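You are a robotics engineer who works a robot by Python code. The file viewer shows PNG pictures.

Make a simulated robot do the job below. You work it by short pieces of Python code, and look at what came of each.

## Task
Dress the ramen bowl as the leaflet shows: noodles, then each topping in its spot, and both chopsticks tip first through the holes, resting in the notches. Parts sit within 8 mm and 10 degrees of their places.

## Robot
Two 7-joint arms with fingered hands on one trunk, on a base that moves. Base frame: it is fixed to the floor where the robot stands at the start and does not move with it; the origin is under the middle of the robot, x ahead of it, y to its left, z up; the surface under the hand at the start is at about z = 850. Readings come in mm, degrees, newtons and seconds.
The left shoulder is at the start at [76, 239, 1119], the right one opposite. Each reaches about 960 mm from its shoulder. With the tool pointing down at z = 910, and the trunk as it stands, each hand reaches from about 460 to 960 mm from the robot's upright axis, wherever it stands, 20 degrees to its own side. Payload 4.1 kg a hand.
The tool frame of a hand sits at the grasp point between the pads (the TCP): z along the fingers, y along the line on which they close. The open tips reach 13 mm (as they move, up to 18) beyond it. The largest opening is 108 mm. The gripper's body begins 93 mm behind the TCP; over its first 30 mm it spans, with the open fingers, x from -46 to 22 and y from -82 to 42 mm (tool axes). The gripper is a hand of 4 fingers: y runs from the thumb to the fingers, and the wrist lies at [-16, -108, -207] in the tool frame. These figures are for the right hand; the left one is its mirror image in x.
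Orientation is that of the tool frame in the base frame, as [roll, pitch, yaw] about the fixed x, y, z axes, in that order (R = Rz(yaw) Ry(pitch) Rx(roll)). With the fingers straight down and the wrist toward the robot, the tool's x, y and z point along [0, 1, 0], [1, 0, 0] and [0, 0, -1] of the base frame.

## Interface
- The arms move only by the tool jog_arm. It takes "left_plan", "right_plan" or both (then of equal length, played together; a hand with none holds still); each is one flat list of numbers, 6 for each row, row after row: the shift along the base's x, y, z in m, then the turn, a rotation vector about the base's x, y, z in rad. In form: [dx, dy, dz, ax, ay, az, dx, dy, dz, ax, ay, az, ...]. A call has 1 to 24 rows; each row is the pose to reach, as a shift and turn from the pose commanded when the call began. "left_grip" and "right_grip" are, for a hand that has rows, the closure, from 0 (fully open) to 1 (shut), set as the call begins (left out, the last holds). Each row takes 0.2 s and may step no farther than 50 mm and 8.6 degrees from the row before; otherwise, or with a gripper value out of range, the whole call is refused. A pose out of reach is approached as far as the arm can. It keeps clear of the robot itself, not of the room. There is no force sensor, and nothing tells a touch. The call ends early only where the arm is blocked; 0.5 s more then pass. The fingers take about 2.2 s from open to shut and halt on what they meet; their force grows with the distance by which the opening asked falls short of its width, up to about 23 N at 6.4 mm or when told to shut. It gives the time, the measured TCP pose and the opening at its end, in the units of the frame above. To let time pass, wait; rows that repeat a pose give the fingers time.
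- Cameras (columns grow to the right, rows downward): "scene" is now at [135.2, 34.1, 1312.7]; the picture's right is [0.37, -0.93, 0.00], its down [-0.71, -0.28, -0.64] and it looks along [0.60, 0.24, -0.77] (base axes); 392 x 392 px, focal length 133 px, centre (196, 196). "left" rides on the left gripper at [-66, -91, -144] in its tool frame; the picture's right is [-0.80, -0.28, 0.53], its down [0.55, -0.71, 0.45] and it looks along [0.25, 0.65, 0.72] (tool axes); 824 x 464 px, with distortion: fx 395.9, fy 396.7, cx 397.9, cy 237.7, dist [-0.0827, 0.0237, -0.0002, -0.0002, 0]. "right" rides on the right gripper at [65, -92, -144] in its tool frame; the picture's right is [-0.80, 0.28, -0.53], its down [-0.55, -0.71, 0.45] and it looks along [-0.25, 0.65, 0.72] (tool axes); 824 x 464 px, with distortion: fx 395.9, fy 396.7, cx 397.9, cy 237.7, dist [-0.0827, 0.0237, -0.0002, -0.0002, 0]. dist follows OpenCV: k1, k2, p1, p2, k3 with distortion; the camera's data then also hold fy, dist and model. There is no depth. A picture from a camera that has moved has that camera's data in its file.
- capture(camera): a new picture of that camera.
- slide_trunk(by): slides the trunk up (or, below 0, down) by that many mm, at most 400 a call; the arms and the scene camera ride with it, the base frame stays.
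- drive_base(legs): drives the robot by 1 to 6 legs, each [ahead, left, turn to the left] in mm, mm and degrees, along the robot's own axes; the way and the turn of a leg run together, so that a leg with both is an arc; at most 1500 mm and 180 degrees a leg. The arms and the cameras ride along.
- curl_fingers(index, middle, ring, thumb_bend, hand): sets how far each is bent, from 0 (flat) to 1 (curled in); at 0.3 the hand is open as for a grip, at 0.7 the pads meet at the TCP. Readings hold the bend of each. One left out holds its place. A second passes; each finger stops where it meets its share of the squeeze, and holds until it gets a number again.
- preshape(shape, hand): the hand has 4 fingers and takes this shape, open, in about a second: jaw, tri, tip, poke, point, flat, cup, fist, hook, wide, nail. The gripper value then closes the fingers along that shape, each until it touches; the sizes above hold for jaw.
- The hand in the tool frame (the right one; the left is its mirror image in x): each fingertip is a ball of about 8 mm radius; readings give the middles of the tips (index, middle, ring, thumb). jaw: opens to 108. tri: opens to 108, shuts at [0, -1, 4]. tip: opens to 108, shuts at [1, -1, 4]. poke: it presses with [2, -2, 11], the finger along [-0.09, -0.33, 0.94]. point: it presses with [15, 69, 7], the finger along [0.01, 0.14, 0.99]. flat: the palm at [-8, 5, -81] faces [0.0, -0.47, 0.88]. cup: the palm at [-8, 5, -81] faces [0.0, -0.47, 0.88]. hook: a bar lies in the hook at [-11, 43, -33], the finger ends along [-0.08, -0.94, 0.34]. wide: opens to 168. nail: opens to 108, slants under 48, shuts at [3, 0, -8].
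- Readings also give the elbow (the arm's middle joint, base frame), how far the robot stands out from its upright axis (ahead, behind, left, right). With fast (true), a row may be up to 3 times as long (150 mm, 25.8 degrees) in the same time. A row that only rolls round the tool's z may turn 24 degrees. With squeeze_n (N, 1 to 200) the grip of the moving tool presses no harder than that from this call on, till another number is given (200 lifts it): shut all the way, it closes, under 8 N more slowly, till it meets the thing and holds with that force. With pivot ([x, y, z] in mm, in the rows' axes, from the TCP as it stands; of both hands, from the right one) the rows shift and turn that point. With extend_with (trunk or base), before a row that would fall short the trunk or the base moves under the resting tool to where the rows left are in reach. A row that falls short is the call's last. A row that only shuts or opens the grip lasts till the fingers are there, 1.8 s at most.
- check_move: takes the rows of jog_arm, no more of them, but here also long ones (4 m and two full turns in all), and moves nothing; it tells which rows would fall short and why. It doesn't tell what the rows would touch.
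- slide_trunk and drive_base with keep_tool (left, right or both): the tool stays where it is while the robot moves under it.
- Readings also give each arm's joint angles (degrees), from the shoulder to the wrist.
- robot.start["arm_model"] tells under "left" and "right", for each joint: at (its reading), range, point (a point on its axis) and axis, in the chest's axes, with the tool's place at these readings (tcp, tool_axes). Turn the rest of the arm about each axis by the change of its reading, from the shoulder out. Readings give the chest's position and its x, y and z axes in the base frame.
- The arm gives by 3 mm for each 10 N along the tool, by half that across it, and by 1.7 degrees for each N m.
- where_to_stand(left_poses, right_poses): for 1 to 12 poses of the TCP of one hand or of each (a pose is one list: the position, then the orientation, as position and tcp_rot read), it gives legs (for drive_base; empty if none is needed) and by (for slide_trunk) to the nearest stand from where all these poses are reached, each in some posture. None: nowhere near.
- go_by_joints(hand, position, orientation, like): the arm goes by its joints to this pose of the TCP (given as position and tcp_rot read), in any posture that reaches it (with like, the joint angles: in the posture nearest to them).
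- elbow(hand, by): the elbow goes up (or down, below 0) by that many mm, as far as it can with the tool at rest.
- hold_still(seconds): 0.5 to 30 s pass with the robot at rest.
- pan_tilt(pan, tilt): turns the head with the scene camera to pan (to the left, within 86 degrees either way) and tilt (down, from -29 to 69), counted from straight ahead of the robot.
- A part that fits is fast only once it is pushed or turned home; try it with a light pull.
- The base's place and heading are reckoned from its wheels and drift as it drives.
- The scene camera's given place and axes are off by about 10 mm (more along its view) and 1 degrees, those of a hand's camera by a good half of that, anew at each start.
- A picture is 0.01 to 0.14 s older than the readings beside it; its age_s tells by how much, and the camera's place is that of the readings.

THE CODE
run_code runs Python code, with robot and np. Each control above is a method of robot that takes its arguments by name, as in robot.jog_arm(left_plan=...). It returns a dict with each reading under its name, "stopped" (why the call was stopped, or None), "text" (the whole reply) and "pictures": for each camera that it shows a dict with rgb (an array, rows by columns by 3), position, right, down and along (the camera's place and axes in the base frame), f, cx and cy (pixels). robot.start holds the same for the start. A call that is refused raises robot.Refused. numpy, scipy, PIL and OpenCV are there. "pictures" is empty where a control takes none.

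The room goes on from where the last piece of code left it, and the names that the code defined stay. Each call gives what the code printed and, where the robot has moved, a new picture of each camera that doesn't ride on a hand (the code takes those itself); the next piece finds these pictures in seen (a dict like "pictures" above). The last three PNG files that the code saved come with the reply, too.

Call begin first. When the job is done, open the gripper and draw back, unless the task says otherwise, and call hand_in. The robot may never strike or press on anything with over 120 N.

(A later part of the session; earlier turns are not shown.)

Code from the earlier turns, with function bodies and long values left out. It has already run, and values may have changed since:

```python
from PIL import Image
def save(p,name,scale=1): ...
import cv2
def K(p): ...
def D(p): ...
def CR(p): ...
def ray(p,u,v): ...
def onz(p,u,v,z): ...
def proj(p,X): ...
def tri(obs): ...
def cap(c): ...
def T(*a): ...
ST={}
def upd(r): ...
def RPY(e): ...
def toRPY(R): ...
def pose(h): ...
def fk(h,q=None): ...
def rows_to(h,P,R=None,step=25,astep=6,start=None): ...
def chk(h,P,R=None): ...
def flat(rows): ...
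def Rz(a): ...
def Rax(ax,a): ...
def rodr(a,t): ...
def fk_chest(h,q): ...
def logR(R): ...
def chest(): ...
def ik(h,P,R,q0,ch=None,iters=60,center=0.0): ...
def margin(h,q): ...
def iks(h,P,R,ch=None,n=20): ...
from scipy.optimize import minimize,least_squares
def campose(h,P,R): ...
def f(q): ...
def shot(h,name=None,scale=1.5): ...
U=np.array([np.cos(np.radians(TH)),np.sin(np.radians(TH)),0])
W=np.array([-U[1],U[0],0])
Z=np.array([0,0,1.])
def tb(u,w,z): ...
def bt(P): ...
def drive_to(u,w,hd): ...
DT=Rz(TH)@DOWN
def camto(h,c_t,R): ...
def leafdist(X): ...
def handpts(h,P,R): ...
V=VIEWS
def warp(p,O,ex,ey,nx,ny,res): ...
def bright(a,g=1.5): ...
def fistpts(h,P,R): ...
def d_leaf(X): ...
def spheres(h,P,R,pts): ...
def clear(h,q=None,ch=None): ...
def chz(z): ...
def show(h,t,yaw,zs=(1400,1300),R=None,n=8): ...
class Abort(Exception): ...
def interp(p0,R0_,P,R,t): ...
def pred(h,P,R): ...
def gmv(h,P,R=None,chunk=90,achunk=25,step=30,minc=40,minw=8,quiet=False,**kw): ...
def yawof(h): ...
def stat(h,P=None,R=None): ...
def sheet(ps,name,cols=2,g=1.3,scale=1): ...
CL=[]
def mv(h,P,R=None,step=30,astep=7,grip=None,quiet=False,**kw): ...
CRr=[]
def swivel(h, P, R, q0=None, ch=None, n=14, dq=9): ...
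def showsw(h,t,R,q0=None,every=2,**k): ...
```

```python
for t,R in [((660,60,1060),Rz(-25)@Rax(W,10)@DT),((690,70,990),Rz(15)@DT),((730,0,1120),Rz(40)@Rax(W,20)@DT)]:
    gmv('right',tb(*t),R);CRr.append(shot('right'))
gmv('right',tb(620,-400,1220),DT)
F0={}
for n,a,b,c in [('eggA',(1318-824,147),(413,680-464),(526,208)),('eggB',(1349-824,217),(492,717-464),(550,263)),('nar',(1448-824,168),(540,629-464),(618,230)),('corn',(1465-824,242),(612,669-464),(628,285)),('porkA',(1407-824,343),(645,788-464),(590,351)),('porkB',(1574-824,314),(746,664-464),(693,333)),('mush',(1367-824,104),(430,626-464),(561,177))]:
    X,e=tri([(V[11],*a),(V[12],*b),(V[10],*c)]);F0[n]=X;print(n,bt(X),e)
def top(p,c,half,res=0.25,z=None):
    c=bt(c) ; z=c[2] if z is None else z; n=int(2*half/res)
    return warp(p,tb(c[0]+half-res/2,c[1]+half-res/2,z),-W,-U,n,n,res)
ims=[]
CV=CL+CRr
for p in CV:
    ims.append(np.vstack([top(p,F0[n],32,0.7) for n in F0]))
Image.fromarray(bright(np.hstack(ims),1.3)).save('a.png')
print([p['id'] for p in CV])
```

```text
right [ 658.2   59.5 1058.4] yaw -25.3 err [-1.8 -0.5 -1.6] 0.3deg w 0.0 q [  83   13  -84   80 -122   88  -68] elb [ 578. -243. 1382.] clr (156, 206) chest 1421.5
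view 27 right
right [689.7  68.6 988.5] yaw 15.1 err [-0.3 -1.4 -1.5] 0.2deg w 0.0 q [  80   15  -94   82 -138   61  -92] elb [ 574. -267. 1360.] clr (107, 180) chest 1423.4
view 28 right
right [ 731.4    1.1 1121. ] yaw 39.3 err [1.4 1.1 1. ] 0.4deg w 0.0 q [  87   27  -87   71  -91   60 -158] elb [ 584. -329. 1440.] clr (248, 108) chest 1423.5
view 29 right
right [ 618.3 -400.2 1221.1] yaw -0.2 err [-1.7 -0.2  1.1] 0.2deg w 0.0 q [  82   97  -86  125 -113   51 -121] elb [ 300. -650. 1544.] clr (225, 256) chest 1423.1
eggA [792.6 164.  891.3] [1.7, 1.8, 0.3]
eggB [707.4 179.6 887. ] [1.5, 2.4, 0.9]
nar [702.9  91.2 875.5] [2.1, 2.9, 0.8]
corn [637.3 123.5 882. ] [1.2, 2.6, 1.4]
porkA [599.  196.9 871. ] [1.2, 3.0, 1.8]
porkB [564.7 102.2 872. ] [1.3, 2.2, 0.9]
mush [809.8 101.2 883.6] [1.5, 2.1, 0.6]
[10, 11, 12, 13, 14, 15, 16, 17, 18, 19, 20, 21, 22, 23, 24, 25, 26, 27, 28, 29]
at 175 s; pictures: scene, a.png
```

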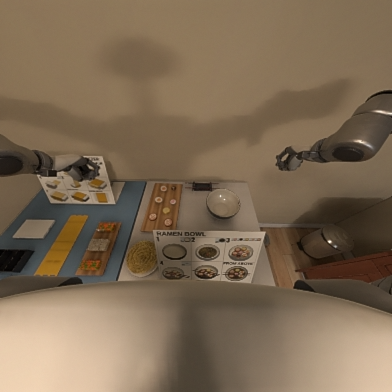

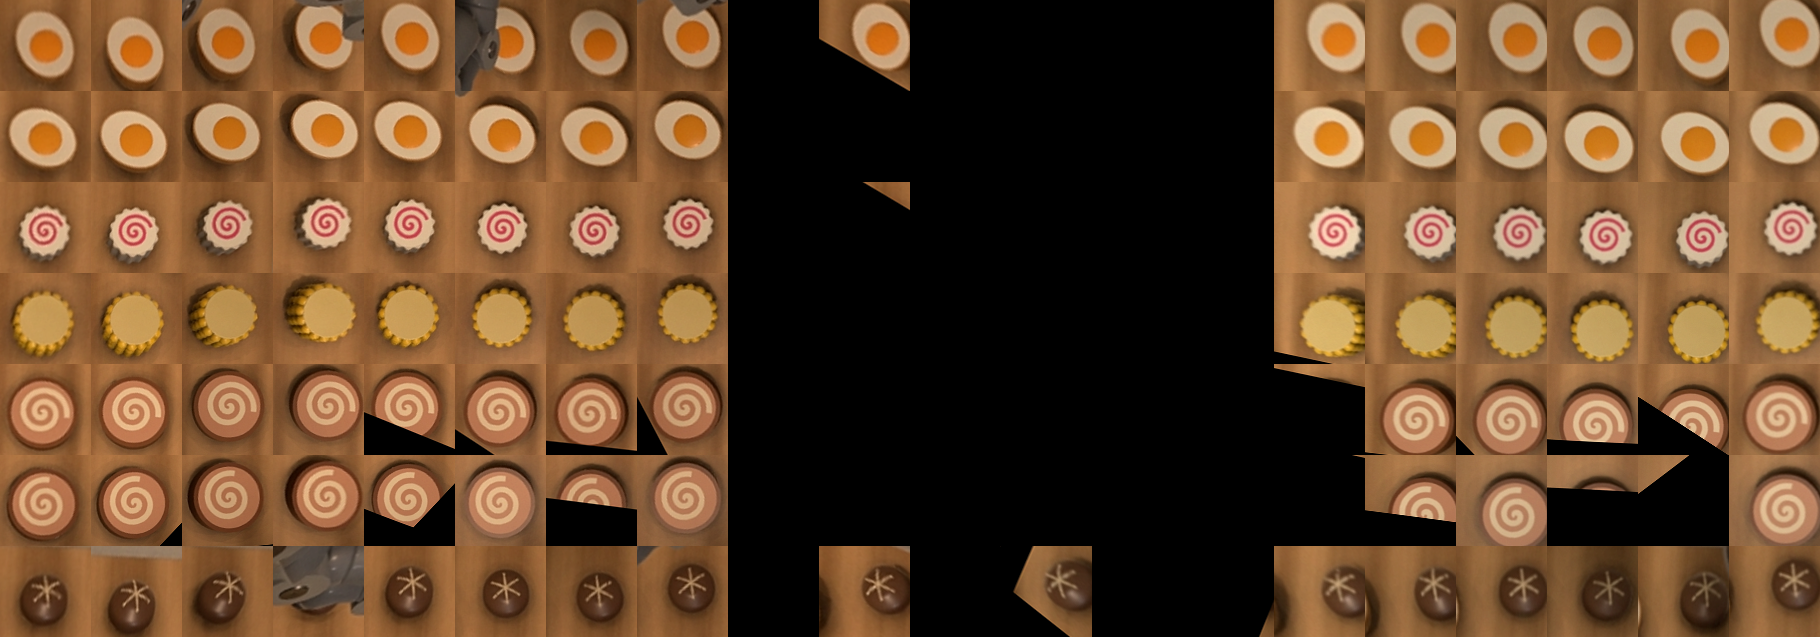

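```python
RAD=dict(eggA=14,eggB=14,nar=12,corn=15,porkA=16,porkB=16,mush=7)
def match(p,X,tmpl,search=14,res=0.25):
    half=tmpl.shape[0]*res/2+search
    im=top(p,X,half,res)
    f=lambda a:cv2.GaussianBlur(a.astype(np.float32),(0,0),2)
    sc=cv2.matchTemplate(f(im),f(tmpl),cv2.TM_CCOEFF_NORMED)
    _,m,_,(x,y)=cv2.minMaxLoc(sc)
    sub=im[y:y+tmpl.shape[0],x:x+tmpl.shape[1]]
    if (sub.sum(2)==0).any():m=0
    Xn=X-W*(x*res-search)-U*(y*res-search)
    return Xn,m
TM={n:top(V[11] if n not in('mush',) else V[15],F0[n] if n!='mush' else F0[n]+U*3,RAD[n]) for n in F0}
F0['mush']=F0['mush']+U*3
OBS=[]
for p in CV:
    s=''
    for n in F0:
        Xn,m=match(p,F0[n],TM[n])
        if m>0.85:OBS.append((p['id'],n,proj(p,Xn)[0]));s+=f' {n}:{m:.2f}'
    print(p['id'],s)
CORR={'left':np.zeros(6),'right':np.zeros(6)}
def corr(p,c=None,dv=None):
    if p['cam']=='scene':return p
    c=CORR[p['cam']] if c is None else c
    q=dict(p);Rm=CR(p)
    pos=np.array(p['position'])+Rm@c[:3];Rm=Rm@cv2.Rodrigues(np.radians(c[3:6]))[0]
    if dv is not None:
        Rd=cv2.Rodrigues(np.radians(dv[3:]))[0];pos=p['tcp']+Rd@(pos-p['tcp'])+dv[:3];Rm=Rd@Rm
    q['position']=pos;q['right'],q['down'],q['along']=Rm.T
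    return q
def bundle(OBS,F,sp=0.6,sa=0.1):
    names=list(F);ids=sorted({o[0] for o in OBS})
    x0=np.r_[CORR['left'],CORR['right'],np.concatenate([F[n] for n in names]),np.zeros(6*len(ids))]
    by={i:[o for o in OBS if o[0]==i] for i in ids}
    def un(x):
        return {'left':x[:6],'right':x[6:12]},{n:x[12+3*i:15+3*i] for i,n in enumerate(names)},x[12+3*len(names):].reshape(-1,6)
    def f(x):
        c,P,dv=un(x);r=[]
        for k,i in enumerate(ids):
            q=corr(V[i],c[V[i]['cam']],dv[k])
            r.append(((proj(q,[P[o[1]] for o in by[i]])-np.array([o[2] for o in by[i]]))/0.5).ravel())
        r.append((dv/np.array([sp]*3+[sa]*3)).ravel());r.append(x[:12]/np.array([5,5,5,.6,.6,.6]*2))
        return np.concatenate(r)
    s=least_squares(f,x0,loss='soft_l1',f_scale=2)
    c,P,dv=un(s.x);cov=np.linalg.inv(s.jac.T@s.jac)
    print('rms px',np.sqrt(np.mean(s.fun[:2*len(OBS)]**2))*0.5,'dv rms',np.round(dv.std(0),2).tolist())
    print({k:np.round(v,2).tolist() for k,v in c.items()},np.round(np.sqrt(np.diag(cov)[:12]),2).tolist())
    return c,P,dict(zip(ids,dv))
c,F1,DV=bundle(OBS,F0)
for n in F1:print(n,bt(F1[n]))
```

```text
10  eggA:0.99 eggB:0.99 nar:0.98 corn:0.97 porkA:0.99 porkB:0.99 mush:0.96
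11  eggA:1.00 eggB:1.00 nar:1.00 corn:0.99 porkA:1.00 porkB:1.00 mush:0.96
12  eggA:1.00 eggB:1.00 nar:0.99 corn:0.96 porkA:0.99 porkB:0.99 mush:0.96
13  eggA:0.89 eggB:0.99 nar:0.99 corn:0.94 porkA:0.99 porkB:0.99
14  eggA:0.99 eggB:1.00 nar:0.98 corn:0.97 mush:0.98
15  eggB:0.98 nar:0.98 corn:0.93 porkA:0.99 porkB:0.99 mush:1.00
16  eggA:0.97 eggB:0.98 nar:0.98 corn:0.93 porkA:0.99 mush:0.98
17  eggA:0.91 eggB:0.98 nar:0.98 corn:0.93 porkA:0.99 porkB:0.99 mush:0.98
18 
19  eggA:0.99 mush:0.93
20 
21 
22 
23 
24  eggA:0.98 eggB:0.98 nar:0.91 corn:0.89 mush:0.87
25  eggA:0.89 eggB:0.97 corn:0.89 porkA:0.91 mush:0.93
26  eggA:0.98 eggB:0.98 nar:0.91 corn:0.90 porkA:0.94 porkB:0.95 mush:0.96
27  eggA:0.97 eggB:0.97 nar:0.90 corn:0.91 mush:0.97
28  eggA:0.97 eggB:0.97 corn:0.90 mush:0.93
29  eggA:0.97 eggB:0.97 nar:0.90 corn:0.91 porkA:0.93 porkB:0.94 mush:0.95
rms px 0.1722991266921121 dv rms [0.41, 0.29, 0.32, 0.03, 0.06, 0.04]
{'left': [2.89, -1.7, -8.31, 0.18, 0.06, -0.04], 'right': [-2.72, -5.3, 10.62, -0.27, -0.45, -0.3]} [1.4, 1.29, 1.43, 0.16, 0.18, 0.13, 1.47, 1.55, 1.49, 0.21, 0.19, 0.17]
eggA [803.2 155.9 883.7]
eggB [710.1 172.8 883.5]
nar [704.3  81.8 873.4]
corn [636.  115.7 881.6]
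porkA [596.  190.9 873.2]
porkB [561.3  94.8 873.1]
mush [815.4  95.  879.8]
at 175 s; pictures: none, as the robot has not moved
```

```python
CORR.update(c)
def C_(i): return corr(V[i],None,DV.get(i))
def TT(*a):
    X,e=tri([(C_(i),u,v) for i,u,v in a]);return bt(X),e
print('holeFar out',TT((15,763,50),(17,609,513-464),(20,1340-824,1187-928),(13,1249-824,524-464)))
print('holeNear out',TT((15,793,74),(17,638,519-464),(20,1376-824,1197-928),(13,1267-824,514-464)))
print('holeFar in',TT((21,65,208),(23,90,692-464),(19,538,1306-928)))
print('holeNear in',TT((21,38,223),(23,53,713-464),(19,555,1331-928)))
print('notchFar floor',TT((18,1516-824,602-464),(19,735,1177-928),(20,1433-824,970-928),(23,273,902-464)))
print('notchNear floor',TT((18,1550-824,605-464),(19,761,1202-928),(20,1468-824,967-928)))
print('farthick',TT((15,454,82),(17,402,636-464),(18,1213-824,880-464),(23,163,491-464),(24,1138-824,669-464),(21,120,54)))
print('nearthick',TT((15,486,108),(17,437,644-464),(18,1246-824,899-464),(23,123,510-464),(24,1105-824,679-464),(21,88,70)))
print('fartip',TT((18,1300-824,686-464),(19,502,1129-928),(20,1226-824,1102-928),(23,333,664-464),(24,1238-824,860-464),(22,1121-824,140)))
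print('neartip',TT((18,1335-824,691-464),(19,529,1152-928),(20,1260-824,1102-928),(23,304,693-464),(24,1208-824,885-464),(22,1091-824,164)))
print('table BR',TT((18,1343-824,560-464),(19,621,1003-928),(21,385,283)))
ims=[top(C_(i),tb(690,-235,920),125,0.4) for i in(18,19,20,21,22,23)]
sheet(ims,'a.png',3)
```

```text
holeFar out (array([ 682.8, -128. ,  924.1]), [0.9, 1.0, 0.7, 1.1])
holeNear out (array([ 659. , -125.5,  923.9]), [0.6, 0.9, 0.5, 1.0])
holeFar in (array([ 683. , -131.6,  923.8]), [1.0, 0.9, 0.3])
holeNear in (array([ 659.1, -129.6,  924.8]), [0.7, 0.9, 0.2])
notchFar floor (array([ 662.1, -318.6,  919.9]), [1.5, 0.6, 0.6, 0.8])
notchNear floor (array([ 637.6, -313.9,  922.2]), [1.3, 0.6, 0.8])
farthick (array([863.1,  13.5, 871.8]), [0.5, 1.5, 0.7, 1.6, 0.5, 1.4])
nearthick (array([818.7,  12. , 872. ]), [0.2, 1.1, 0.7, 0.6, 0.6, 1.6])
fartip (array([ 861.6, -225.5,  870.3]), [1.5, 0.6, 1.8, 1.7, 0.6, 0.5])
neartip (array([ 817.3, -227.3,  868.7]), [1.0, 0.3, 1.1, 0.5, 0.8, 0.3])
table BR (array([ 894. , -440.3,  843.5]), [1.9, 3.1, 1.2])
at 175 s; pictures: a.png
```

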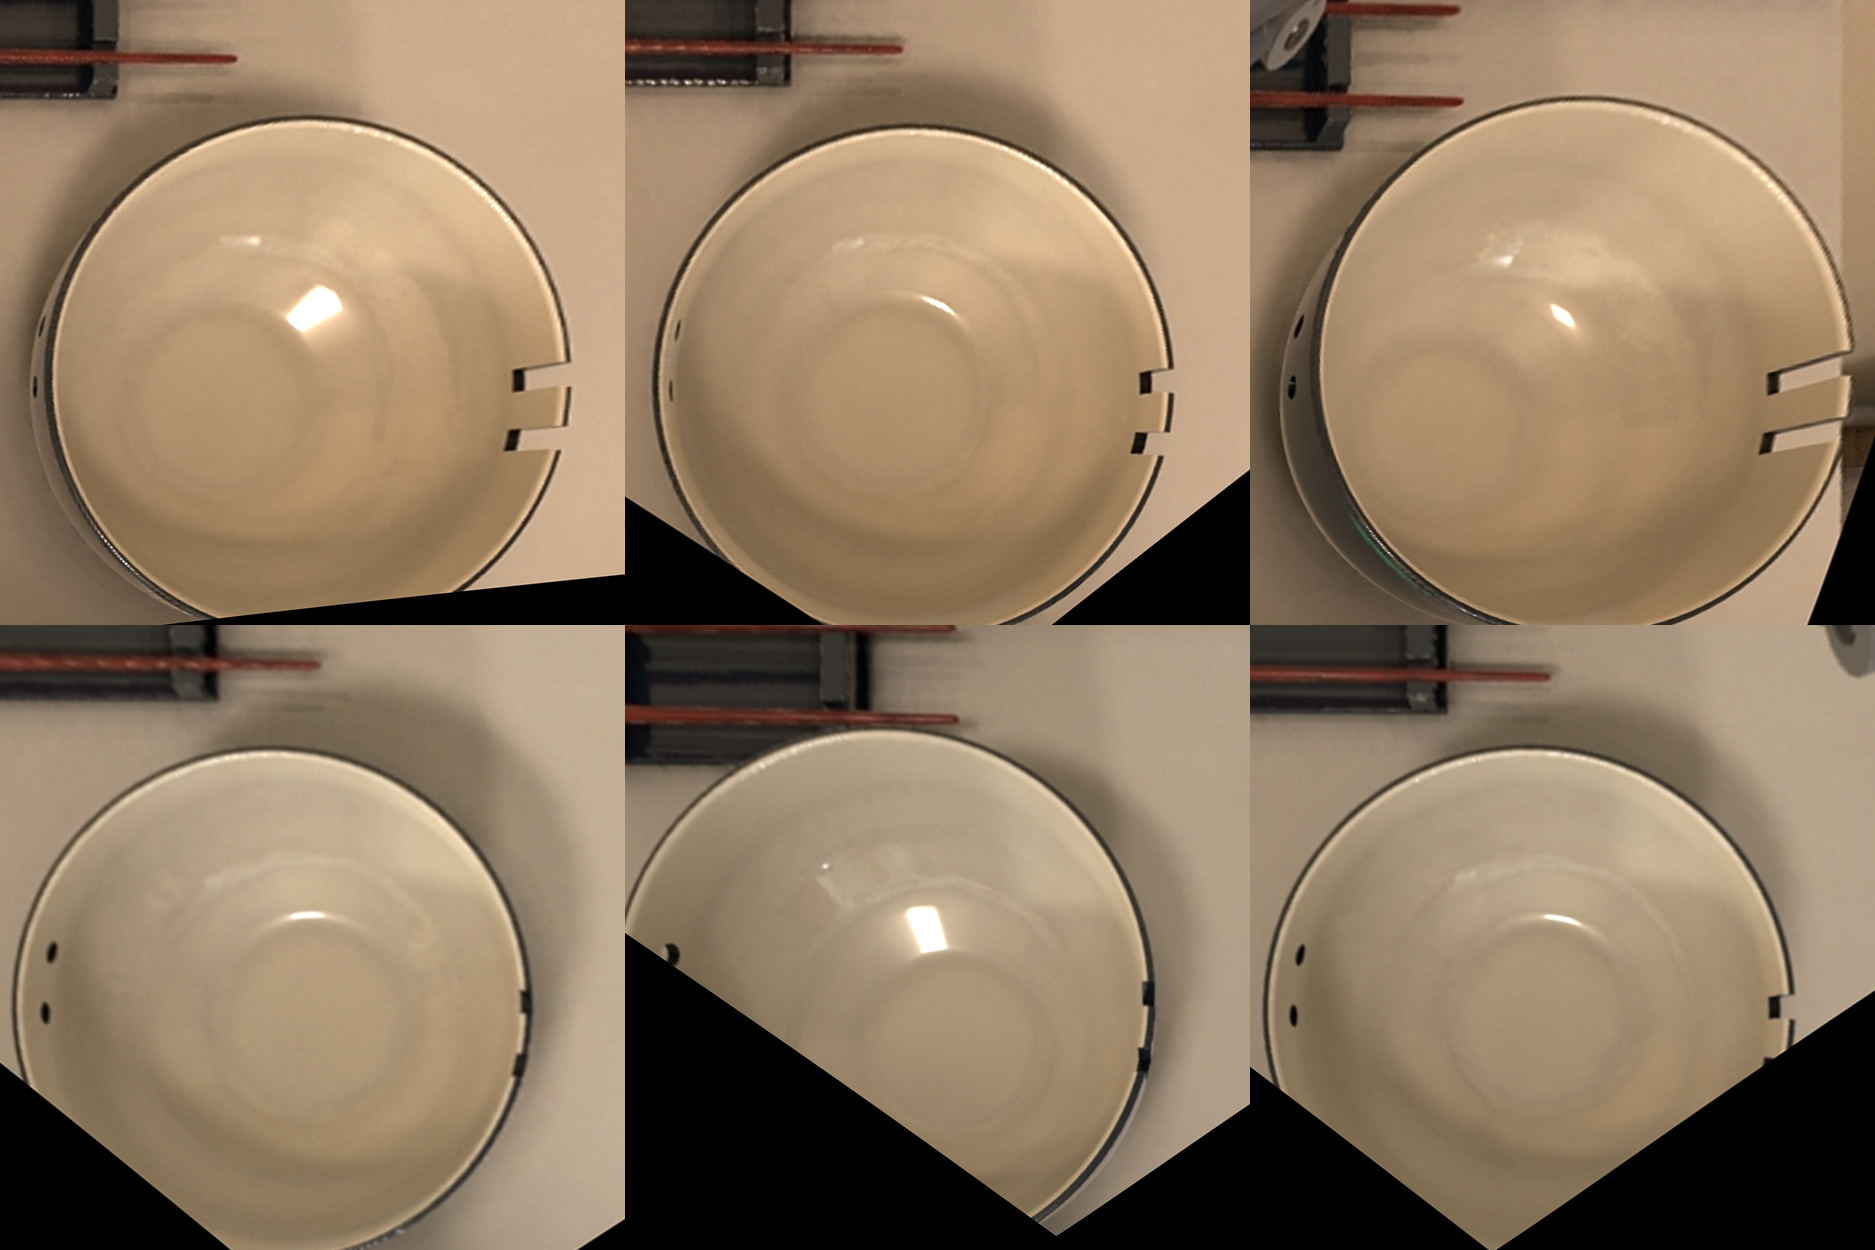

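```python
from scipy.ndimage import map_coordinates,gaussian_filter1d
def samp(p,X,ch=None):
    uv=proj(p,X)-0.5;g=p['rgb'].astype(float).mean(2) if ch is None else ch(p['rgb'].astype(float))
    ok=(uv[:,0]>1)&(uv[:,0]<g.shape[1]-2)&(uv[:,1]>1)&(uv[:,1]<g.shape[0]-2)
    return map_coordinates(g,[uv[:,1],uv[:,0]],order=1),ok
def rim_obs(p,b,span=7):
    out=[]
    rs=np.arange(b[3]-span,b[3]+span,0.2)
    for a in np.radians(np.arange(0,360,5)):
        X=tb(b[0],b[1],b[2])+rs[:,None]*(np.cos(a)*U+np.sin(a)*W)
        g,ok=samp(p,X)
        if not ok.all():continue
        d=gaussian_filter1d(g,2,order=1);i=np.argmin(d)
        if d[i]<-3 and 3<i<len(rs)-4: out.append(proj(p,X[i])[0])
    return np.array(out)
def fit_rim(ps,b,fix=False,verbose=True):
    b=np.array(b,float)
    for span in(8,4):
        rays=[]
        for p in ps:
            for uv in rim_obs(p,b,span):
                o,d=ray(p,*uv);rays.append(np.r_[bt(o),bt(d)])
        rays=np.array(rays)
        def f(x):
            if fix:x=np.r_[x[:2],b[2:]]
            t=(x[2]-rays[:,2])/rays[:,5];P=rays[:,:2]+rays[:,3:5]*t[:,None]
            return np.linalg.norm(P-x[:2],axis=1)-x[3]
        s=least_squares(f,b,loss='cauchy',f_scale=0.5);b=s.x if not fix else np.r_[s.x[:2],b[2:]]
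    if verbose:print('rim',np.round(b,2).tolist(),len(rays),'mad',np.round(np.median(np.abs(s.fun)),2))
    return b
BOWL=fit_rim([C_(i) for i in(18,19,20,21,22,23,13,17)],[660,-222,938,97])
for i in(18,19,20,21,22,23):fit_rim([C_(i)],BOWL,fix=True)
ims=[top(C_(i),tb(*BOWL[:3]),115,0.4) for i in(18,19,20,21,22,23)]
sheet(ims,'a.png',3)
```

```text
rim [660.15, -222.93, 942.61, 95.98] 388 mad 0.53
rim [660.83, -222.08, 942.61, 95.98] 57 mad 0.22
rim [659.98, -222.48, 942.61, 95.98] 62 mad 0.18
rim [659.67, -224.21, 942.61, 95.98] 71 mad 0.2
rim [661.43, -224.2, 942.61, 95.98] 58 mad 0.36
rim [659.62, -223.13, 942.61, 95.98] 44 mad 0.21
rim [660.92, -223.08, 942.61, 95.98] 40 mad 0.19
at 175 s; pictures: a.png
```

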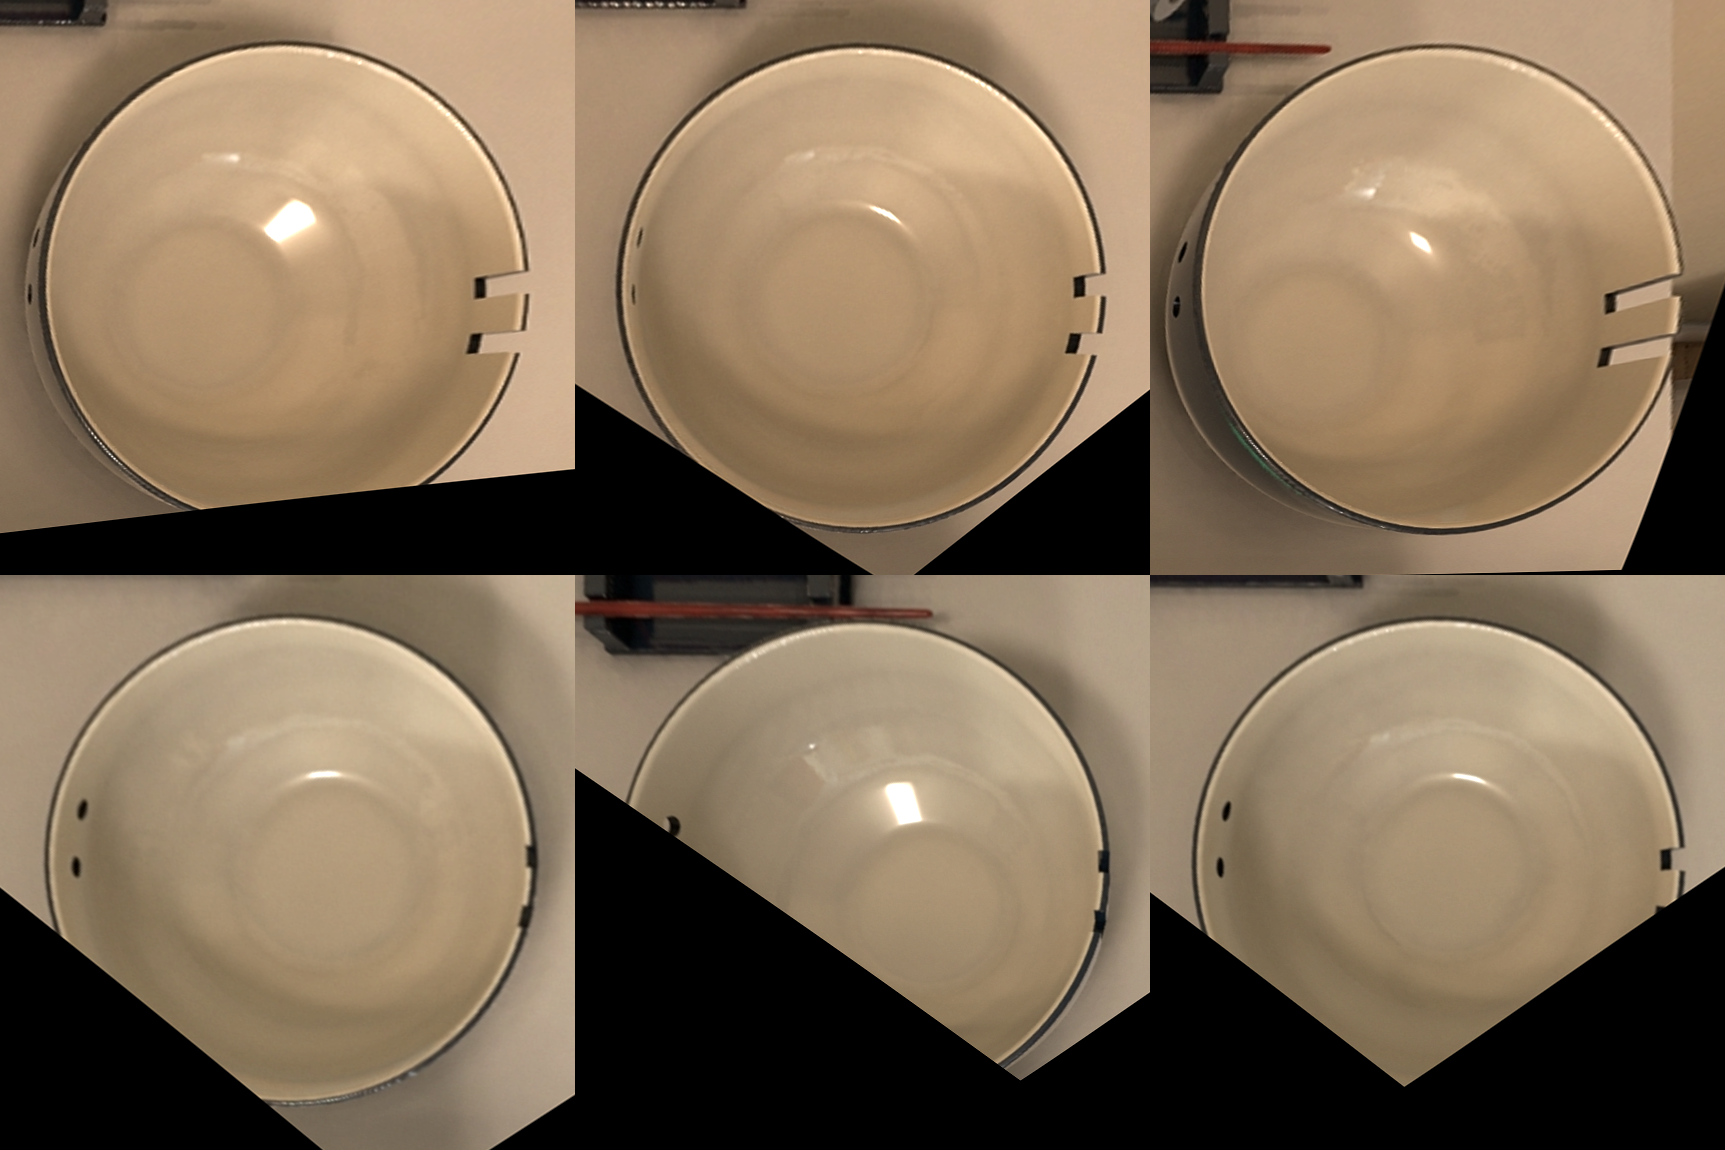

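```python
def sideview(p,c,half=115,zr=(835,955),res=0.2):
    d=tb(c[0],c[1],0)-p['position'];d[2]=0;d/=np.linalg.norm(d);rt=np.cross(d,Z)
    return warp(p,tb(c[0],c[1],zr[1])-rt*half,rt,-Z,int(2*half/res),int((zr[1]-zr[0])/res),res)
R=Rz(-50)@Rax(W,-25)@DT
P=tb(720,40,930)
print(bt(campose('left',P,R)[0]),bt(fistpts('left',P,R)).min(0))
showsw('left',(720,40,930),R,n=6,dq=12)
```

```text
[ 576.9  107.8 1021.5] [640.3  -3.4 917.2]
left (720, 40, 930)
    [  53   48  -88   80 -121   -8 -168] m 4 [ 468.  403. 1285.] (140, 169)
    [  50   49  -82   82 -138   -3 -153] m 19 [ 460.  407. 1277.] (140, 169)
    [  50   49  -80   85 -155    0 -137] m 9 [ 457.  409. 1275.] (140, 169)
    [  50   49  -79   88 -171    4 -120] m -7 [ 459.  410. 1278.] (140, 169)
    [  51   49  -82   92 -187    7 -103] m -23 [ 463.  409. 1285.] (140, 169)
    [  54   49  -87   95 -202   11  -86] m -38 [ 472.  405. 1296.] (140, 169)
    [  59   49  -95   97 -215   16  -69] m -51 [ 486.  397. 1314.] (140, 169)
at 175 s; pictures: none, as the robot has not moved
```

```python
prof={}
zs=np.arange(850,943,6)
ims=[]
for i in (13,20,18,17,15):
    p=C_(i)
    # march down the near-side outer silhouette: radial search in image space from bowl axis point
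    g=cv2.GaussianBlur(p['rgb'].astype(np.float32).mean(2),(0,0),0.7)
    c0=proj(p,tb(BOWL[0],BOWL[1],915))[0]
    im=bright(p['rgb'],1.5).copy();im=cv2.resize(im,None,fx=2,fy=2,interpolation=cv2.INTER_CUBIC)
    for z,r in [(942,98),(924,96.5),(910,93),(900,88.5),(890,82.5),(880,74),(870,62),(860,45)]:
        a=np.radians(np.arange(0,361,4));X=tb(BOWL[0],BOWL[1],z)+r*(np.cos(a)[:,None]*U+np.sin(a)[:,None]*W)
        uv=proj(p,X)*2
        for q in uv:
            if abs(q).max()<5000:cv2.circle(im,(int(q[0]),int(q[1])),1,(0,255,0),-1)
    ims.append(im)
Image.fromarray(np.vstack([ims[0][0:300,600:1200].repeat(2,0).repeat(2,1)[:, :1000],ims[1][0:620,648:1648]])).save('a.png')
```

```text
at 175 s; pictures: a.png
```

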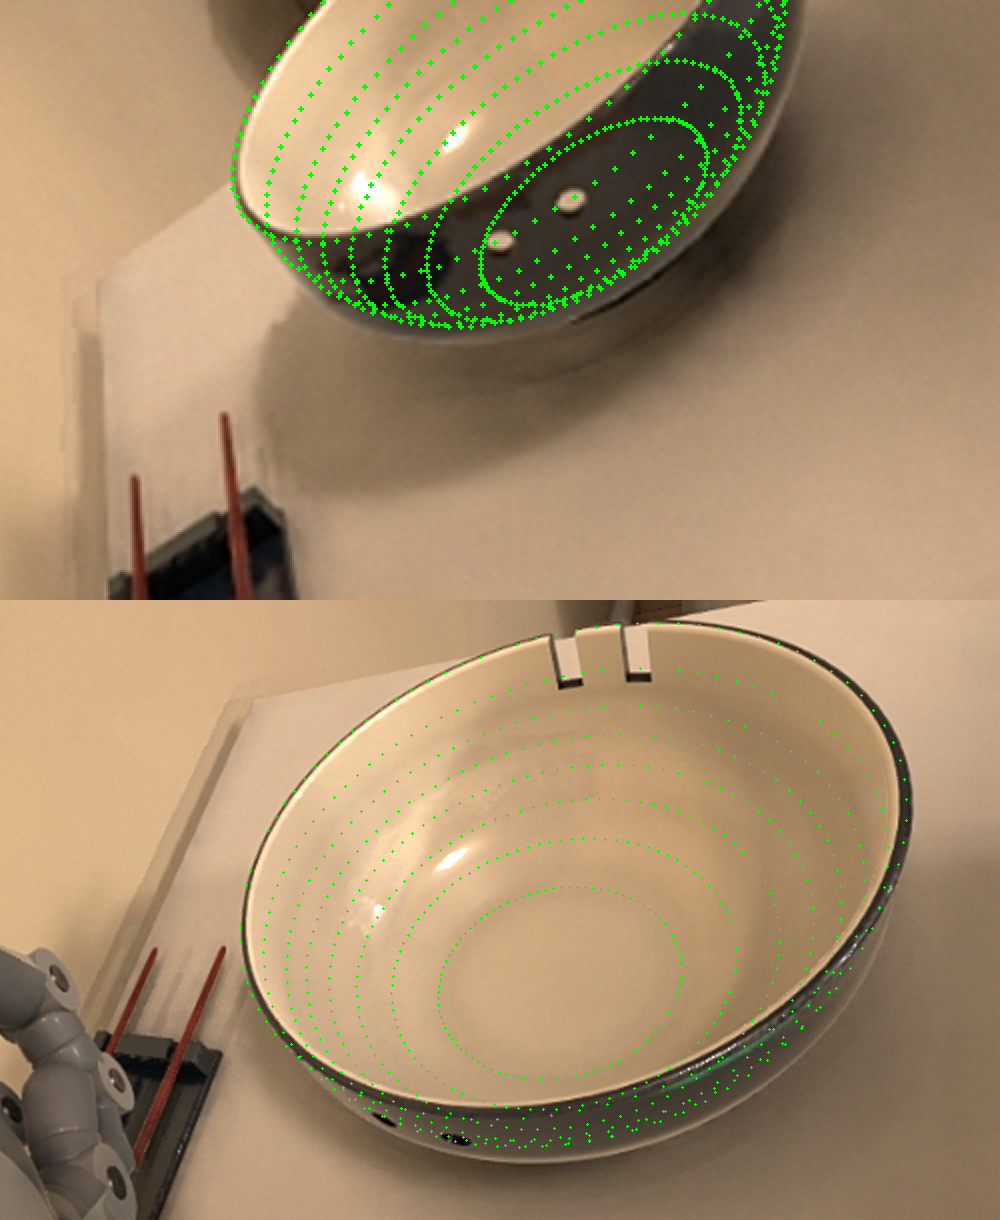

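```python
def grip(h,g,n=1,**kw):
    return upd(robot.jog_arm(**{h+'_plan':[0.]*6*n,h+'_grip':g},**kw))
def hand(h): print(h,ST[h+'_shape'],'w',ST[h+'_width'],'bend',ST[h+'_bend'],ST[h+'_fingertips'])
upd(robot.preshape(shape='wide',hand='left'));hand('left')
for g in(0.08,0.16,0.3,0):
    grip('left',g);hand('left')
showsw('left',(375,204,1100),Rz(-15)@DT,n=8,dq=12)
showsw('left',(375,204,870),Rz(-15)@DT,n=8,dq=12)
```

```text
left wide w 154.5 bend [0.17, 0.19, 0.15, 0.0] [[-8.6, 85.2, -16.3], [9.8, 84.0, -14.2], [28.5, 85.9, -19.1], [9.9, -81.0, -8.0]]
left wide w 154.6 bend [0.16, 0.18, 0.15, 0.0] [[-7.8, 85.9, -14.0], [10.1, 86.0, -13.0], [27.9, 85.5, -15.1], [9.7, -84.0, -12.3]]
left wide w 140.9 bend [0.22, 0.22, 0.2, 0.0] [[-8.2, 77.6, -7.2], [9.8, 77.9, -7.0], [28.1, 79.3, -10.1], [9.4, -77.9, -6.4]]
left wide w 118.3 bend [0.31, 0.28, 0.27, 0.35] [[-7.9, 62.8, 2.1], [9.6, 65.4, 1.9], [27.3, 67.1, -2.7], [6.3, -60.5, 0.9]]
left wide w 165.5 bend [0.12, 0.14, 0.11, 0.0] [[-9.2, 91.2, -19.4], [8.6, 92.2, -18.6], [27.8, 92.2, -23.7], [8.9, -89.4, -15.6]]
left (375, 204, 1100)
    [  -2   88  -25  161 -150   65 -114] m -17 [ 200.  562. 1394.] (101, 492)
    [  12   91  -42  162 -155   65 -106] m -18 [ 231.  561. 1419.] (101, 492)
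    [  27   93  -59  163 -159   66 -100] m -19 [ 257.  557. 1436.] (101, 492)
    [  42   93  -77  164 -163   67  -95] m -20 [ 282.  551. 1451.] (101, 492)
    [  56   91  -94  165 -168   68  -90] m -21 [ 308.  543. 1464.] (101, 492)
    [  70   87 -111  165 -173   70  -83] m -21 [ 342.  530. 1479.] (101, 492)
    [  81   81 -127  166 -179   74  -74] m -22 [ 388.  505. 1494.] (101, 469)
    [  89   70 -140  167 -185   80  -62] m -23 [ 448.  460. 1505.] (101, 409)
    [  93   56 -150  167 -190   88  -49] m -26 [ 509.  393. 1503.] (101, 348)
left (375, 204, 870)
    [ -19   59  -35  129 -176   45 -134] m -12 [  97.  496. 1220.] (71, 492)
    [  -9   65  -48  131 -183   48 -120] m -19 [ 150.  516. 1240.] (71, 492)
    [   2   68  -63  132 -189   52 -107] m -25 [ 203.  525. 1257.] (71, 492)
    [  15   70  -78  133 -193   56  -96] m -29 [ 255.  525. 1272.] (71, 492)
    [  27   68  -95  134 -197   61  -86] m -33 [ 308.  515. 1283.] (71, 492)
    [  40   65 -111  134 -200   66  -75] m -36 [ 364.  495. 1293.] (71, 492)
    [  51   58 -126  134 -202   73  -64] m -38 [ 423.  458. 1300.] (71, 434)
    [  60   47 -139  133 -202   80  -51] m -38 [ 479.  401. 1301.] (71, 378)
    [  65   35 -150  133 -199   88  -37] m -35 [ 523.  325. 1295.] (71, 334)
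at 182 s; pictures: scene
```

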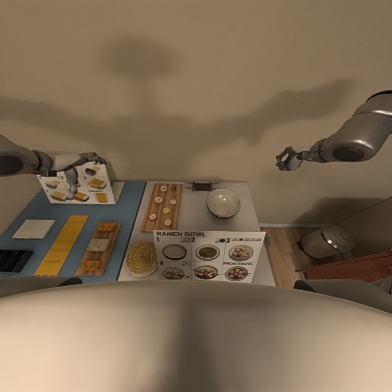

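```python
def best(h,t,R,q0=None,ch=None,minc=40,n=14):
    o=[(margin(h,q),q,e,clear(h,q,ch)) for q,e in swivel(h,tb(*t),R,q0,ch,n=n,dq=10)]
    g=[x for x in o if x[0]>3 and x[3][0]>=minc]
    if not g:return 'none (best m %d)'%max([x[0] for x in o]+[-999])
    b=max(g,key=lambda x:x[0]);zz=[x[2][2] for x in g]
    return f"m {b[0]:.0f} q {b[1].round().astype(int)} elb {bt(b[2]).round()} clr {b[3]} elbz {min(zz):.0f}-{max(zz):.0f}"
for yaw in(-20,-30,-40,-50,-60):
    for t in[(375,204,860),(375,204,930),(480,220,960),(580,200,1000)]:
        print(yaw,t,best('left',t,Rz(yaw)@DT))
```

```text
-20 (375, 204, 860) m 4 q [ -28   49  -21  123 -160   39 -163] elb [  38.  454. 1192.] clr (75, 491) elbz 1192-1192
-20 (375, 204, 930) m 8 q [ -31   52  -14  134 -155   47 -164] elb [  27.  465. 1212.] clr (71, 491) elbz 1212-1237
-20 (480, 220, 960) m 16 q [  -9   61  -21  128 -146   51 -154] elb [ 158.  511. 1230.] clr (62, 386) elbz 1187-1328
-20 (580, 200, 1000) m 24 q [  16   65  -36  120 -139   54 -147] elb [ 283.  514. 1262.] clr (45, 286) elbz 1163-1447
-30 (375, 204, 860) m 6 q [ -19   60  -33  122 -158   33 -161] elb [  98.  499. 1224.] clr (77, 489) elbz 1215-1224
-30 (375, 204, 930) m 11 q [ -23   64  -24  132 -152   40 -161] elb [  88.  513. 1254.] clr (69, 489) elbz 1241-1277
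-30 (480, 220, 960) m 18 q [   5   74  -40  126 -143   39 -150] elb [ 222.  541. 1301.] clr (81, 384) elbz 1247-1363
-30 (580, 200, 1000) m 26 q [  37   75  -64  118 -135   38 -143] elb [ 340.  525. 1354.] clr (60, 284) elbz 1253-1462
-40 (375, 204, 860) m 8 q [  -9   67  -46  120 -156   27 -161] elb [ 158.  524. 1254.] clr (76, 488) elbz 1246-1261
-40 (375, 204, 930) m 11 q [  -9   74  -41  131 -153   32 -156] elb [ 164.  544. 1301.] clr (67, 488) elbz 1280-1310
-40 (480, 220, 960) m 20 q [  22   80  -62  123 -141   28 -152] elb [ 275.  546. 1352.] clr (99, 383) elbz 1314-1399
-40 (580, 200, 1000) m 29 q [  62   76  -95  115 -134   22 -141] elb [ 393.  507. 1424.] clr (78, 283) elbz 1353-1475
-50 (375, 204, 860) m 8 q [   4   72  -61  118 -152   20 -164] elb [ 214.  534. 1280.] clr (74, 487) elbz 1280-1285
-50 (375, 204, 930) m 11 q [   9   80  -61  130 -153   25 -156] elb [ 226.  551. 1336.] clr (65, 487) elbz 1321-1342
-50 (480, 220, 960) m 21 q [  47   82  -91  121 -141   17 -151] elb [ 334.  535. 1401.] clr (109, 382) elbz 1385-1421
-50 (580, 200, 1000) m 27 q [  79   72 -117  111 -131    9 -145] elb [ 434.  478. 1470.] clr (98, 282) elbz 1449-1490
-60 (375, 204, 860) m 9 q [  22   74  -80  117 -153   14 -163] elb [ 278.  533. 1307.] clr (72, 486) elbz 1307-1311
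-60 (375, 204, 930) m 13 q [  27   82  -82  128 -151   18 -159] elb [ 280.  547. 1363.] clr (63, 486) elbz 1358-1368
-60 (480, 220, 960) m 20 q [  65   78 -113  118 -142    7 -152] elb [ 385.  512. 1436.] clr (107, 381) elbz 1430-1443
-60 (580, 200, 1000) none (best m -42)
at 182 s; pictures: none, as the robot has not moved
```

```python
def chb(du,dw=0,z=None):
    c,C=chest();c=c+du*U+dw*W
    if z:c[2]=z
    return c,C
for du in(-100,-170):
  for yaw in(-15,-30):
    for t in[(375,204,860),(375,204,1000),(580,200,1000)]:
        print(du,yaw,t,best('left',t,Rz(yaw)@DT,ch=chb(du)))
for yaw in(0,-15,-30,-45):
    for t in[(660,-223,895),(660,-223,990),(660,0,1000)]:
        print(0,yaw,t,best('left',t,Rz(yaw)@DT))
```

```text
-100 -15 (375, 204, 860) m 8 q [ -15   44  -20  116 -156   47 -163] elb [  10.  438. 1147.] clr (67, 492) elbz 1147-1175
-100 -15 (375, 204, 1000) m 9 q [ -13   51  -10  135 -147   66 -158] elb [  29.  473. 1180.] clr (75, 492) elbz 1157-1350
-100 -15 (580, 200, 1000) none (best m 28)
-100 -30 (375, 204, 860) m 12 q [   2   62  -45  113 -152   34 -154] elb [ 112.  508. 1226.] clr (77, 489) elbz 1200-1249
-100 -30 (375, 204, 1000) m 13 q [  -2   70  -26  131 -138   49 -157] elb [  95.  534. 1276.] clr (72, 489) elbz 1231-1403
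-100 -30 (580, 200, 1000) m 36 q [  71   68 -100  100 -126   21 -136] elb [ 348.  468. 1430.] clr (60, 284) elbz 1302-1500
-170 -15 (375, 204, 860) m 10 q [  -2   48  -28  108 -154   47 -157] elb [  25.  454. 1155.] clr (67, 492) elbz 1138-1219
-170 -15 (375, 204, 1000) m 18 q [   0   54  -17  126 -144   65 -154] elb [  40.  486. 1194.] clr (75, 492) elbz 1144-1414
-170 -15 (580, 200, 1000) none (best m 37)
-170 -30 (375, 204, 860) m 17 q [  18   62  -57  105 -147   31 -150] elb [ 122.  501. 1244.] clr (77, 489) elbz 1200-1280
-170 -30 (375, 204, 1000) m 21 q [  24   75  -51  123 -136   41 -147] elb [ 125.  535. 1330.] clr (72, 489) elbz 1246-1438
-170 -30 (580, 200, 1000) m 14 q [  86   56 -128   84  -90    2 -158] elb [ 341.  398. 1471.] clr (60, 284) elbz 1389-1501
0 0 (660, -223, 895) m 22 q [  73   -1  -98   64 -142   65  -78] elb [ 538.   66. 1294.] clr (61, 210) elbz 1233-1393
0 0 (660, -223, 990) m 28 q [  83    5  -96   76 -134   71  -77] elb [ 565.   81. 1366.] clr (76, 210) elbz 1242-1498
0 0 (660, 0, 1000) m 24 q [  94   29 -118  105 -140   58  -57] elb [ 581.  217. 1472.] clr (81, 210) elbz 1195-1537
0 -15 (660, -223, 895) m 24 q [  79    1 -107   67 -139   52  -82] elb [ 551.   67. 1327.] clr (68, 207) elbz 1220-1406
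0 -15 (660, -223, 990) m 30 q [  89    7 -104   79 -132   57  -82] elb [ 571.   83. 1403.] clr (83, 207) elbz 1223-1504
0 -15 (660, 0, 1000) m 19 q [  81   39 -102  107 -145   56  -85] elb [ 560.  305. 1415.] clr (88, 207) elbz 1136-1542
0 -30 (660, -223, 895) m 25 q [  81    3 -110   68 -139   40  -91] elb [ 558.   78. 1341.] clr (83, 204) elbz 1190-1412
0 -30 (660, -223, 990) m 32 q [  91    9 -106   80 -132   45  -93] elb [ 575.   97. 1416.] clr (81, 204) elbz 1184-1509
0 -30 (660, 0, 1000) m 23 q [  58   45  -74  105 -141   54 -127] elb [ 499.  378. 1307.] clr (83, 204) elbz 1132-1520
0 -45 (660, -223, 895) m 30 q [  76    8 -104   67 -134   31 -117] elb [ 560.  116. 1319.] clr (103, 202) elbz 1191-1415
0 -45 (660, -223, 990) m 36 q [  88   13 -105   79 -128   34 -113] elb [ 579.  124. 1406.] clr (83, 202) elbz 1179-1509
0 -45 (660, 0, 1000) m 34 q [  71   47  -92  101 -130   35 -136] elb [ 526.  367. 1376.] clr (84, 202) elbz 1229-1501
at 182 s; pictures: none, as the robot has not moved
```

```python
R=Rz(-30)@DT
gmv('left',tb(560,270,1080),Rz(-20)@DT)
print(chk('left',tb(480,240,990),R)['text'][:200])
gmv('left',tb(480,250,990),R)
pa=shot('left','a.png')
print(chk('left',tb(390,230,950),Rz(-35)@DT)['text'][:200])
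```

```text
left [ 559.9  271.2 1080.7] yaw -20.4 err [-0.1  1.2  0.7] 0.5deg w 165.5 q [  60   93  -87  128 -136   32 -125] elb [ 307.  539. 1487.] clr (138, 309) chest 1428.3
every row is in reach
left fingertips at the last pose, as now bent (base frame): [[466.0, 355.0, 1008.0], [471.0, 372.0, 1008.0], [474.0, 390.0, 1012.0], [292.0, 408.0, 1006.0]]
left [479.8 249.8 991.4] yaw -30.1 err [-0.2 -0.2  1.4] 0.1deg w 165.4 q [  38   87  -79  131 -158   31 -120] elb [ 296.  550. 1421.] clr (114, 387) chest 1427.5
view 30 left
every row is in reach
left fingertips at the last pose, as now bent (base frame): [[381.0, 309.0, 968.0], [387.0, 326.0, 968.0], [392.0, 343.0, 972.0], [213.0, 378.0, 965.0]]
at 186 s; pictures: scene, a.png
```

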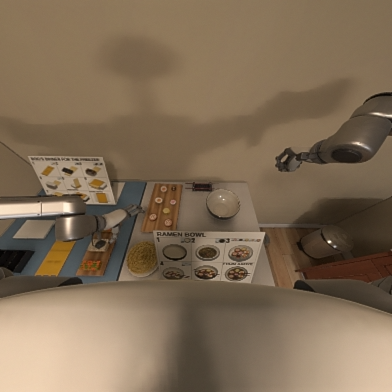

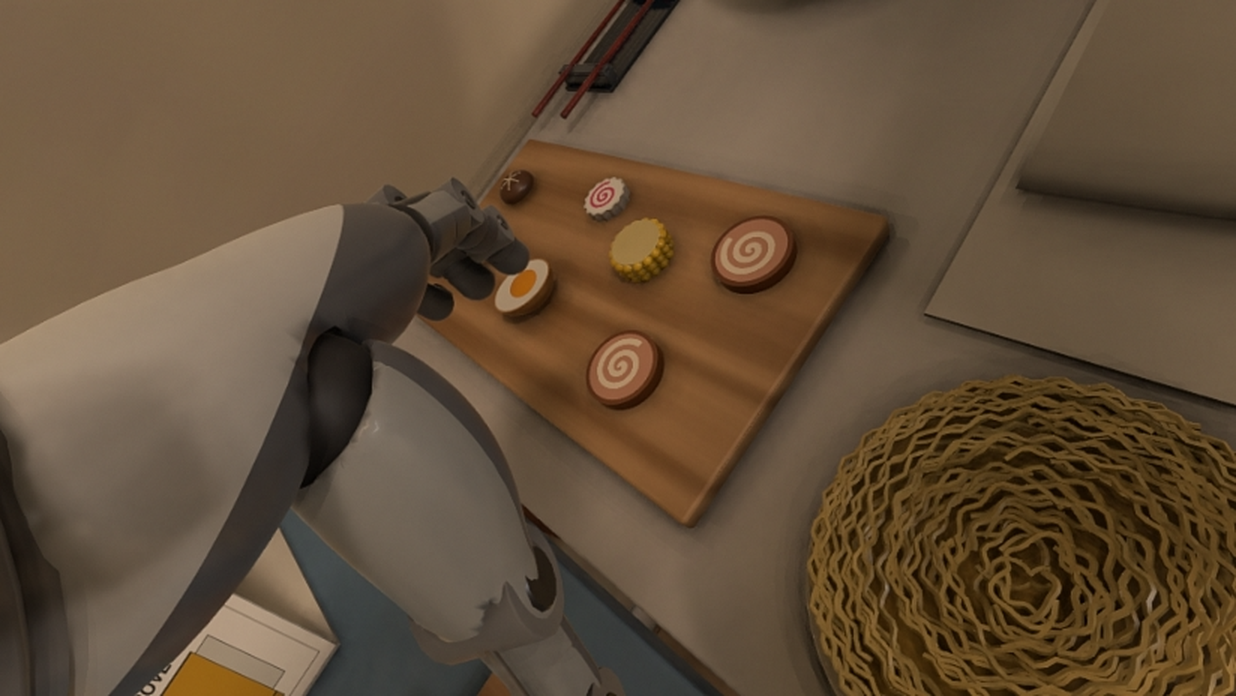

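```python
upd(robot.elbow(hand='left',by=-50));stat('left')
R=Rz(-35)@DT
gmv('left',tb(385,225,950),R)
pb=shot('left','a.png')
ims=[]
for z in(880,885,890):
    ims+= [top(corr(pa),tb(372,200,z),100,0.4),top(corr(pb),tb(372,200,z),100,0.4)]
for z in range(876,896,2):
    A=top(corr(pa),tb(385,200,z),45,0.4).mean(2).astype(np.float32);B=top(corr(pb),tb(385,200,z),45,0.4).mean(2).astype(np.float32)
    print(z,cv2.phaseCorrelate(A,B))
sheet(ims[2:4],'b.png',2,1.6,1.5)
```

```text
left [478.5 249.8 990.3] yaw -30.1  w 165.5 q [  10   84  -47  128 -141   33 -145] elb [ 235.  560. 1369.] clr (115, 386) chest 1424.5
left [385.2 224.5 949.1] yaw -35.0 err [ 0.2 -0.5 -0.9] 0.1deg w 165.4 q [  -7   79  -42  134 -158   33 -144] elb [ 175.  556. 1337.] clr (87, 481) chest 1428.0
view 31 left
876 ((-0.7986968809659771, -16.758065084967228), 0.4351056798864294)
878 ((-0.1893464775638165, -14.108661391234051), 0.41831472729341485)
880 ((0.09228407398779837, -11.950803133861086), 0.4728555682146991)
882 ((0.36486038463199577, -9.782347758009251), 0.5158083025896991)
884 ((0.8567788626059212, -7.612746096647726), 0.6528935391649788)
886 ((1.1332817639902402, -5.378336253705285), 0.6851628411940587)
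888 ((1.3556778984317361, -3.1659299616174934), 0.7032195613908179)
890 ((1.5925752579400836, -0.39719939560134776), 0.614280920108748)
892 ((1.871709562895333, 1.7751718941640462), 0.7357233295958719)
894 ((1.911601904002481, 4.16244555103107), 0.826874498117706)
at 190 s; pictures: scene, a.png, b.png
```

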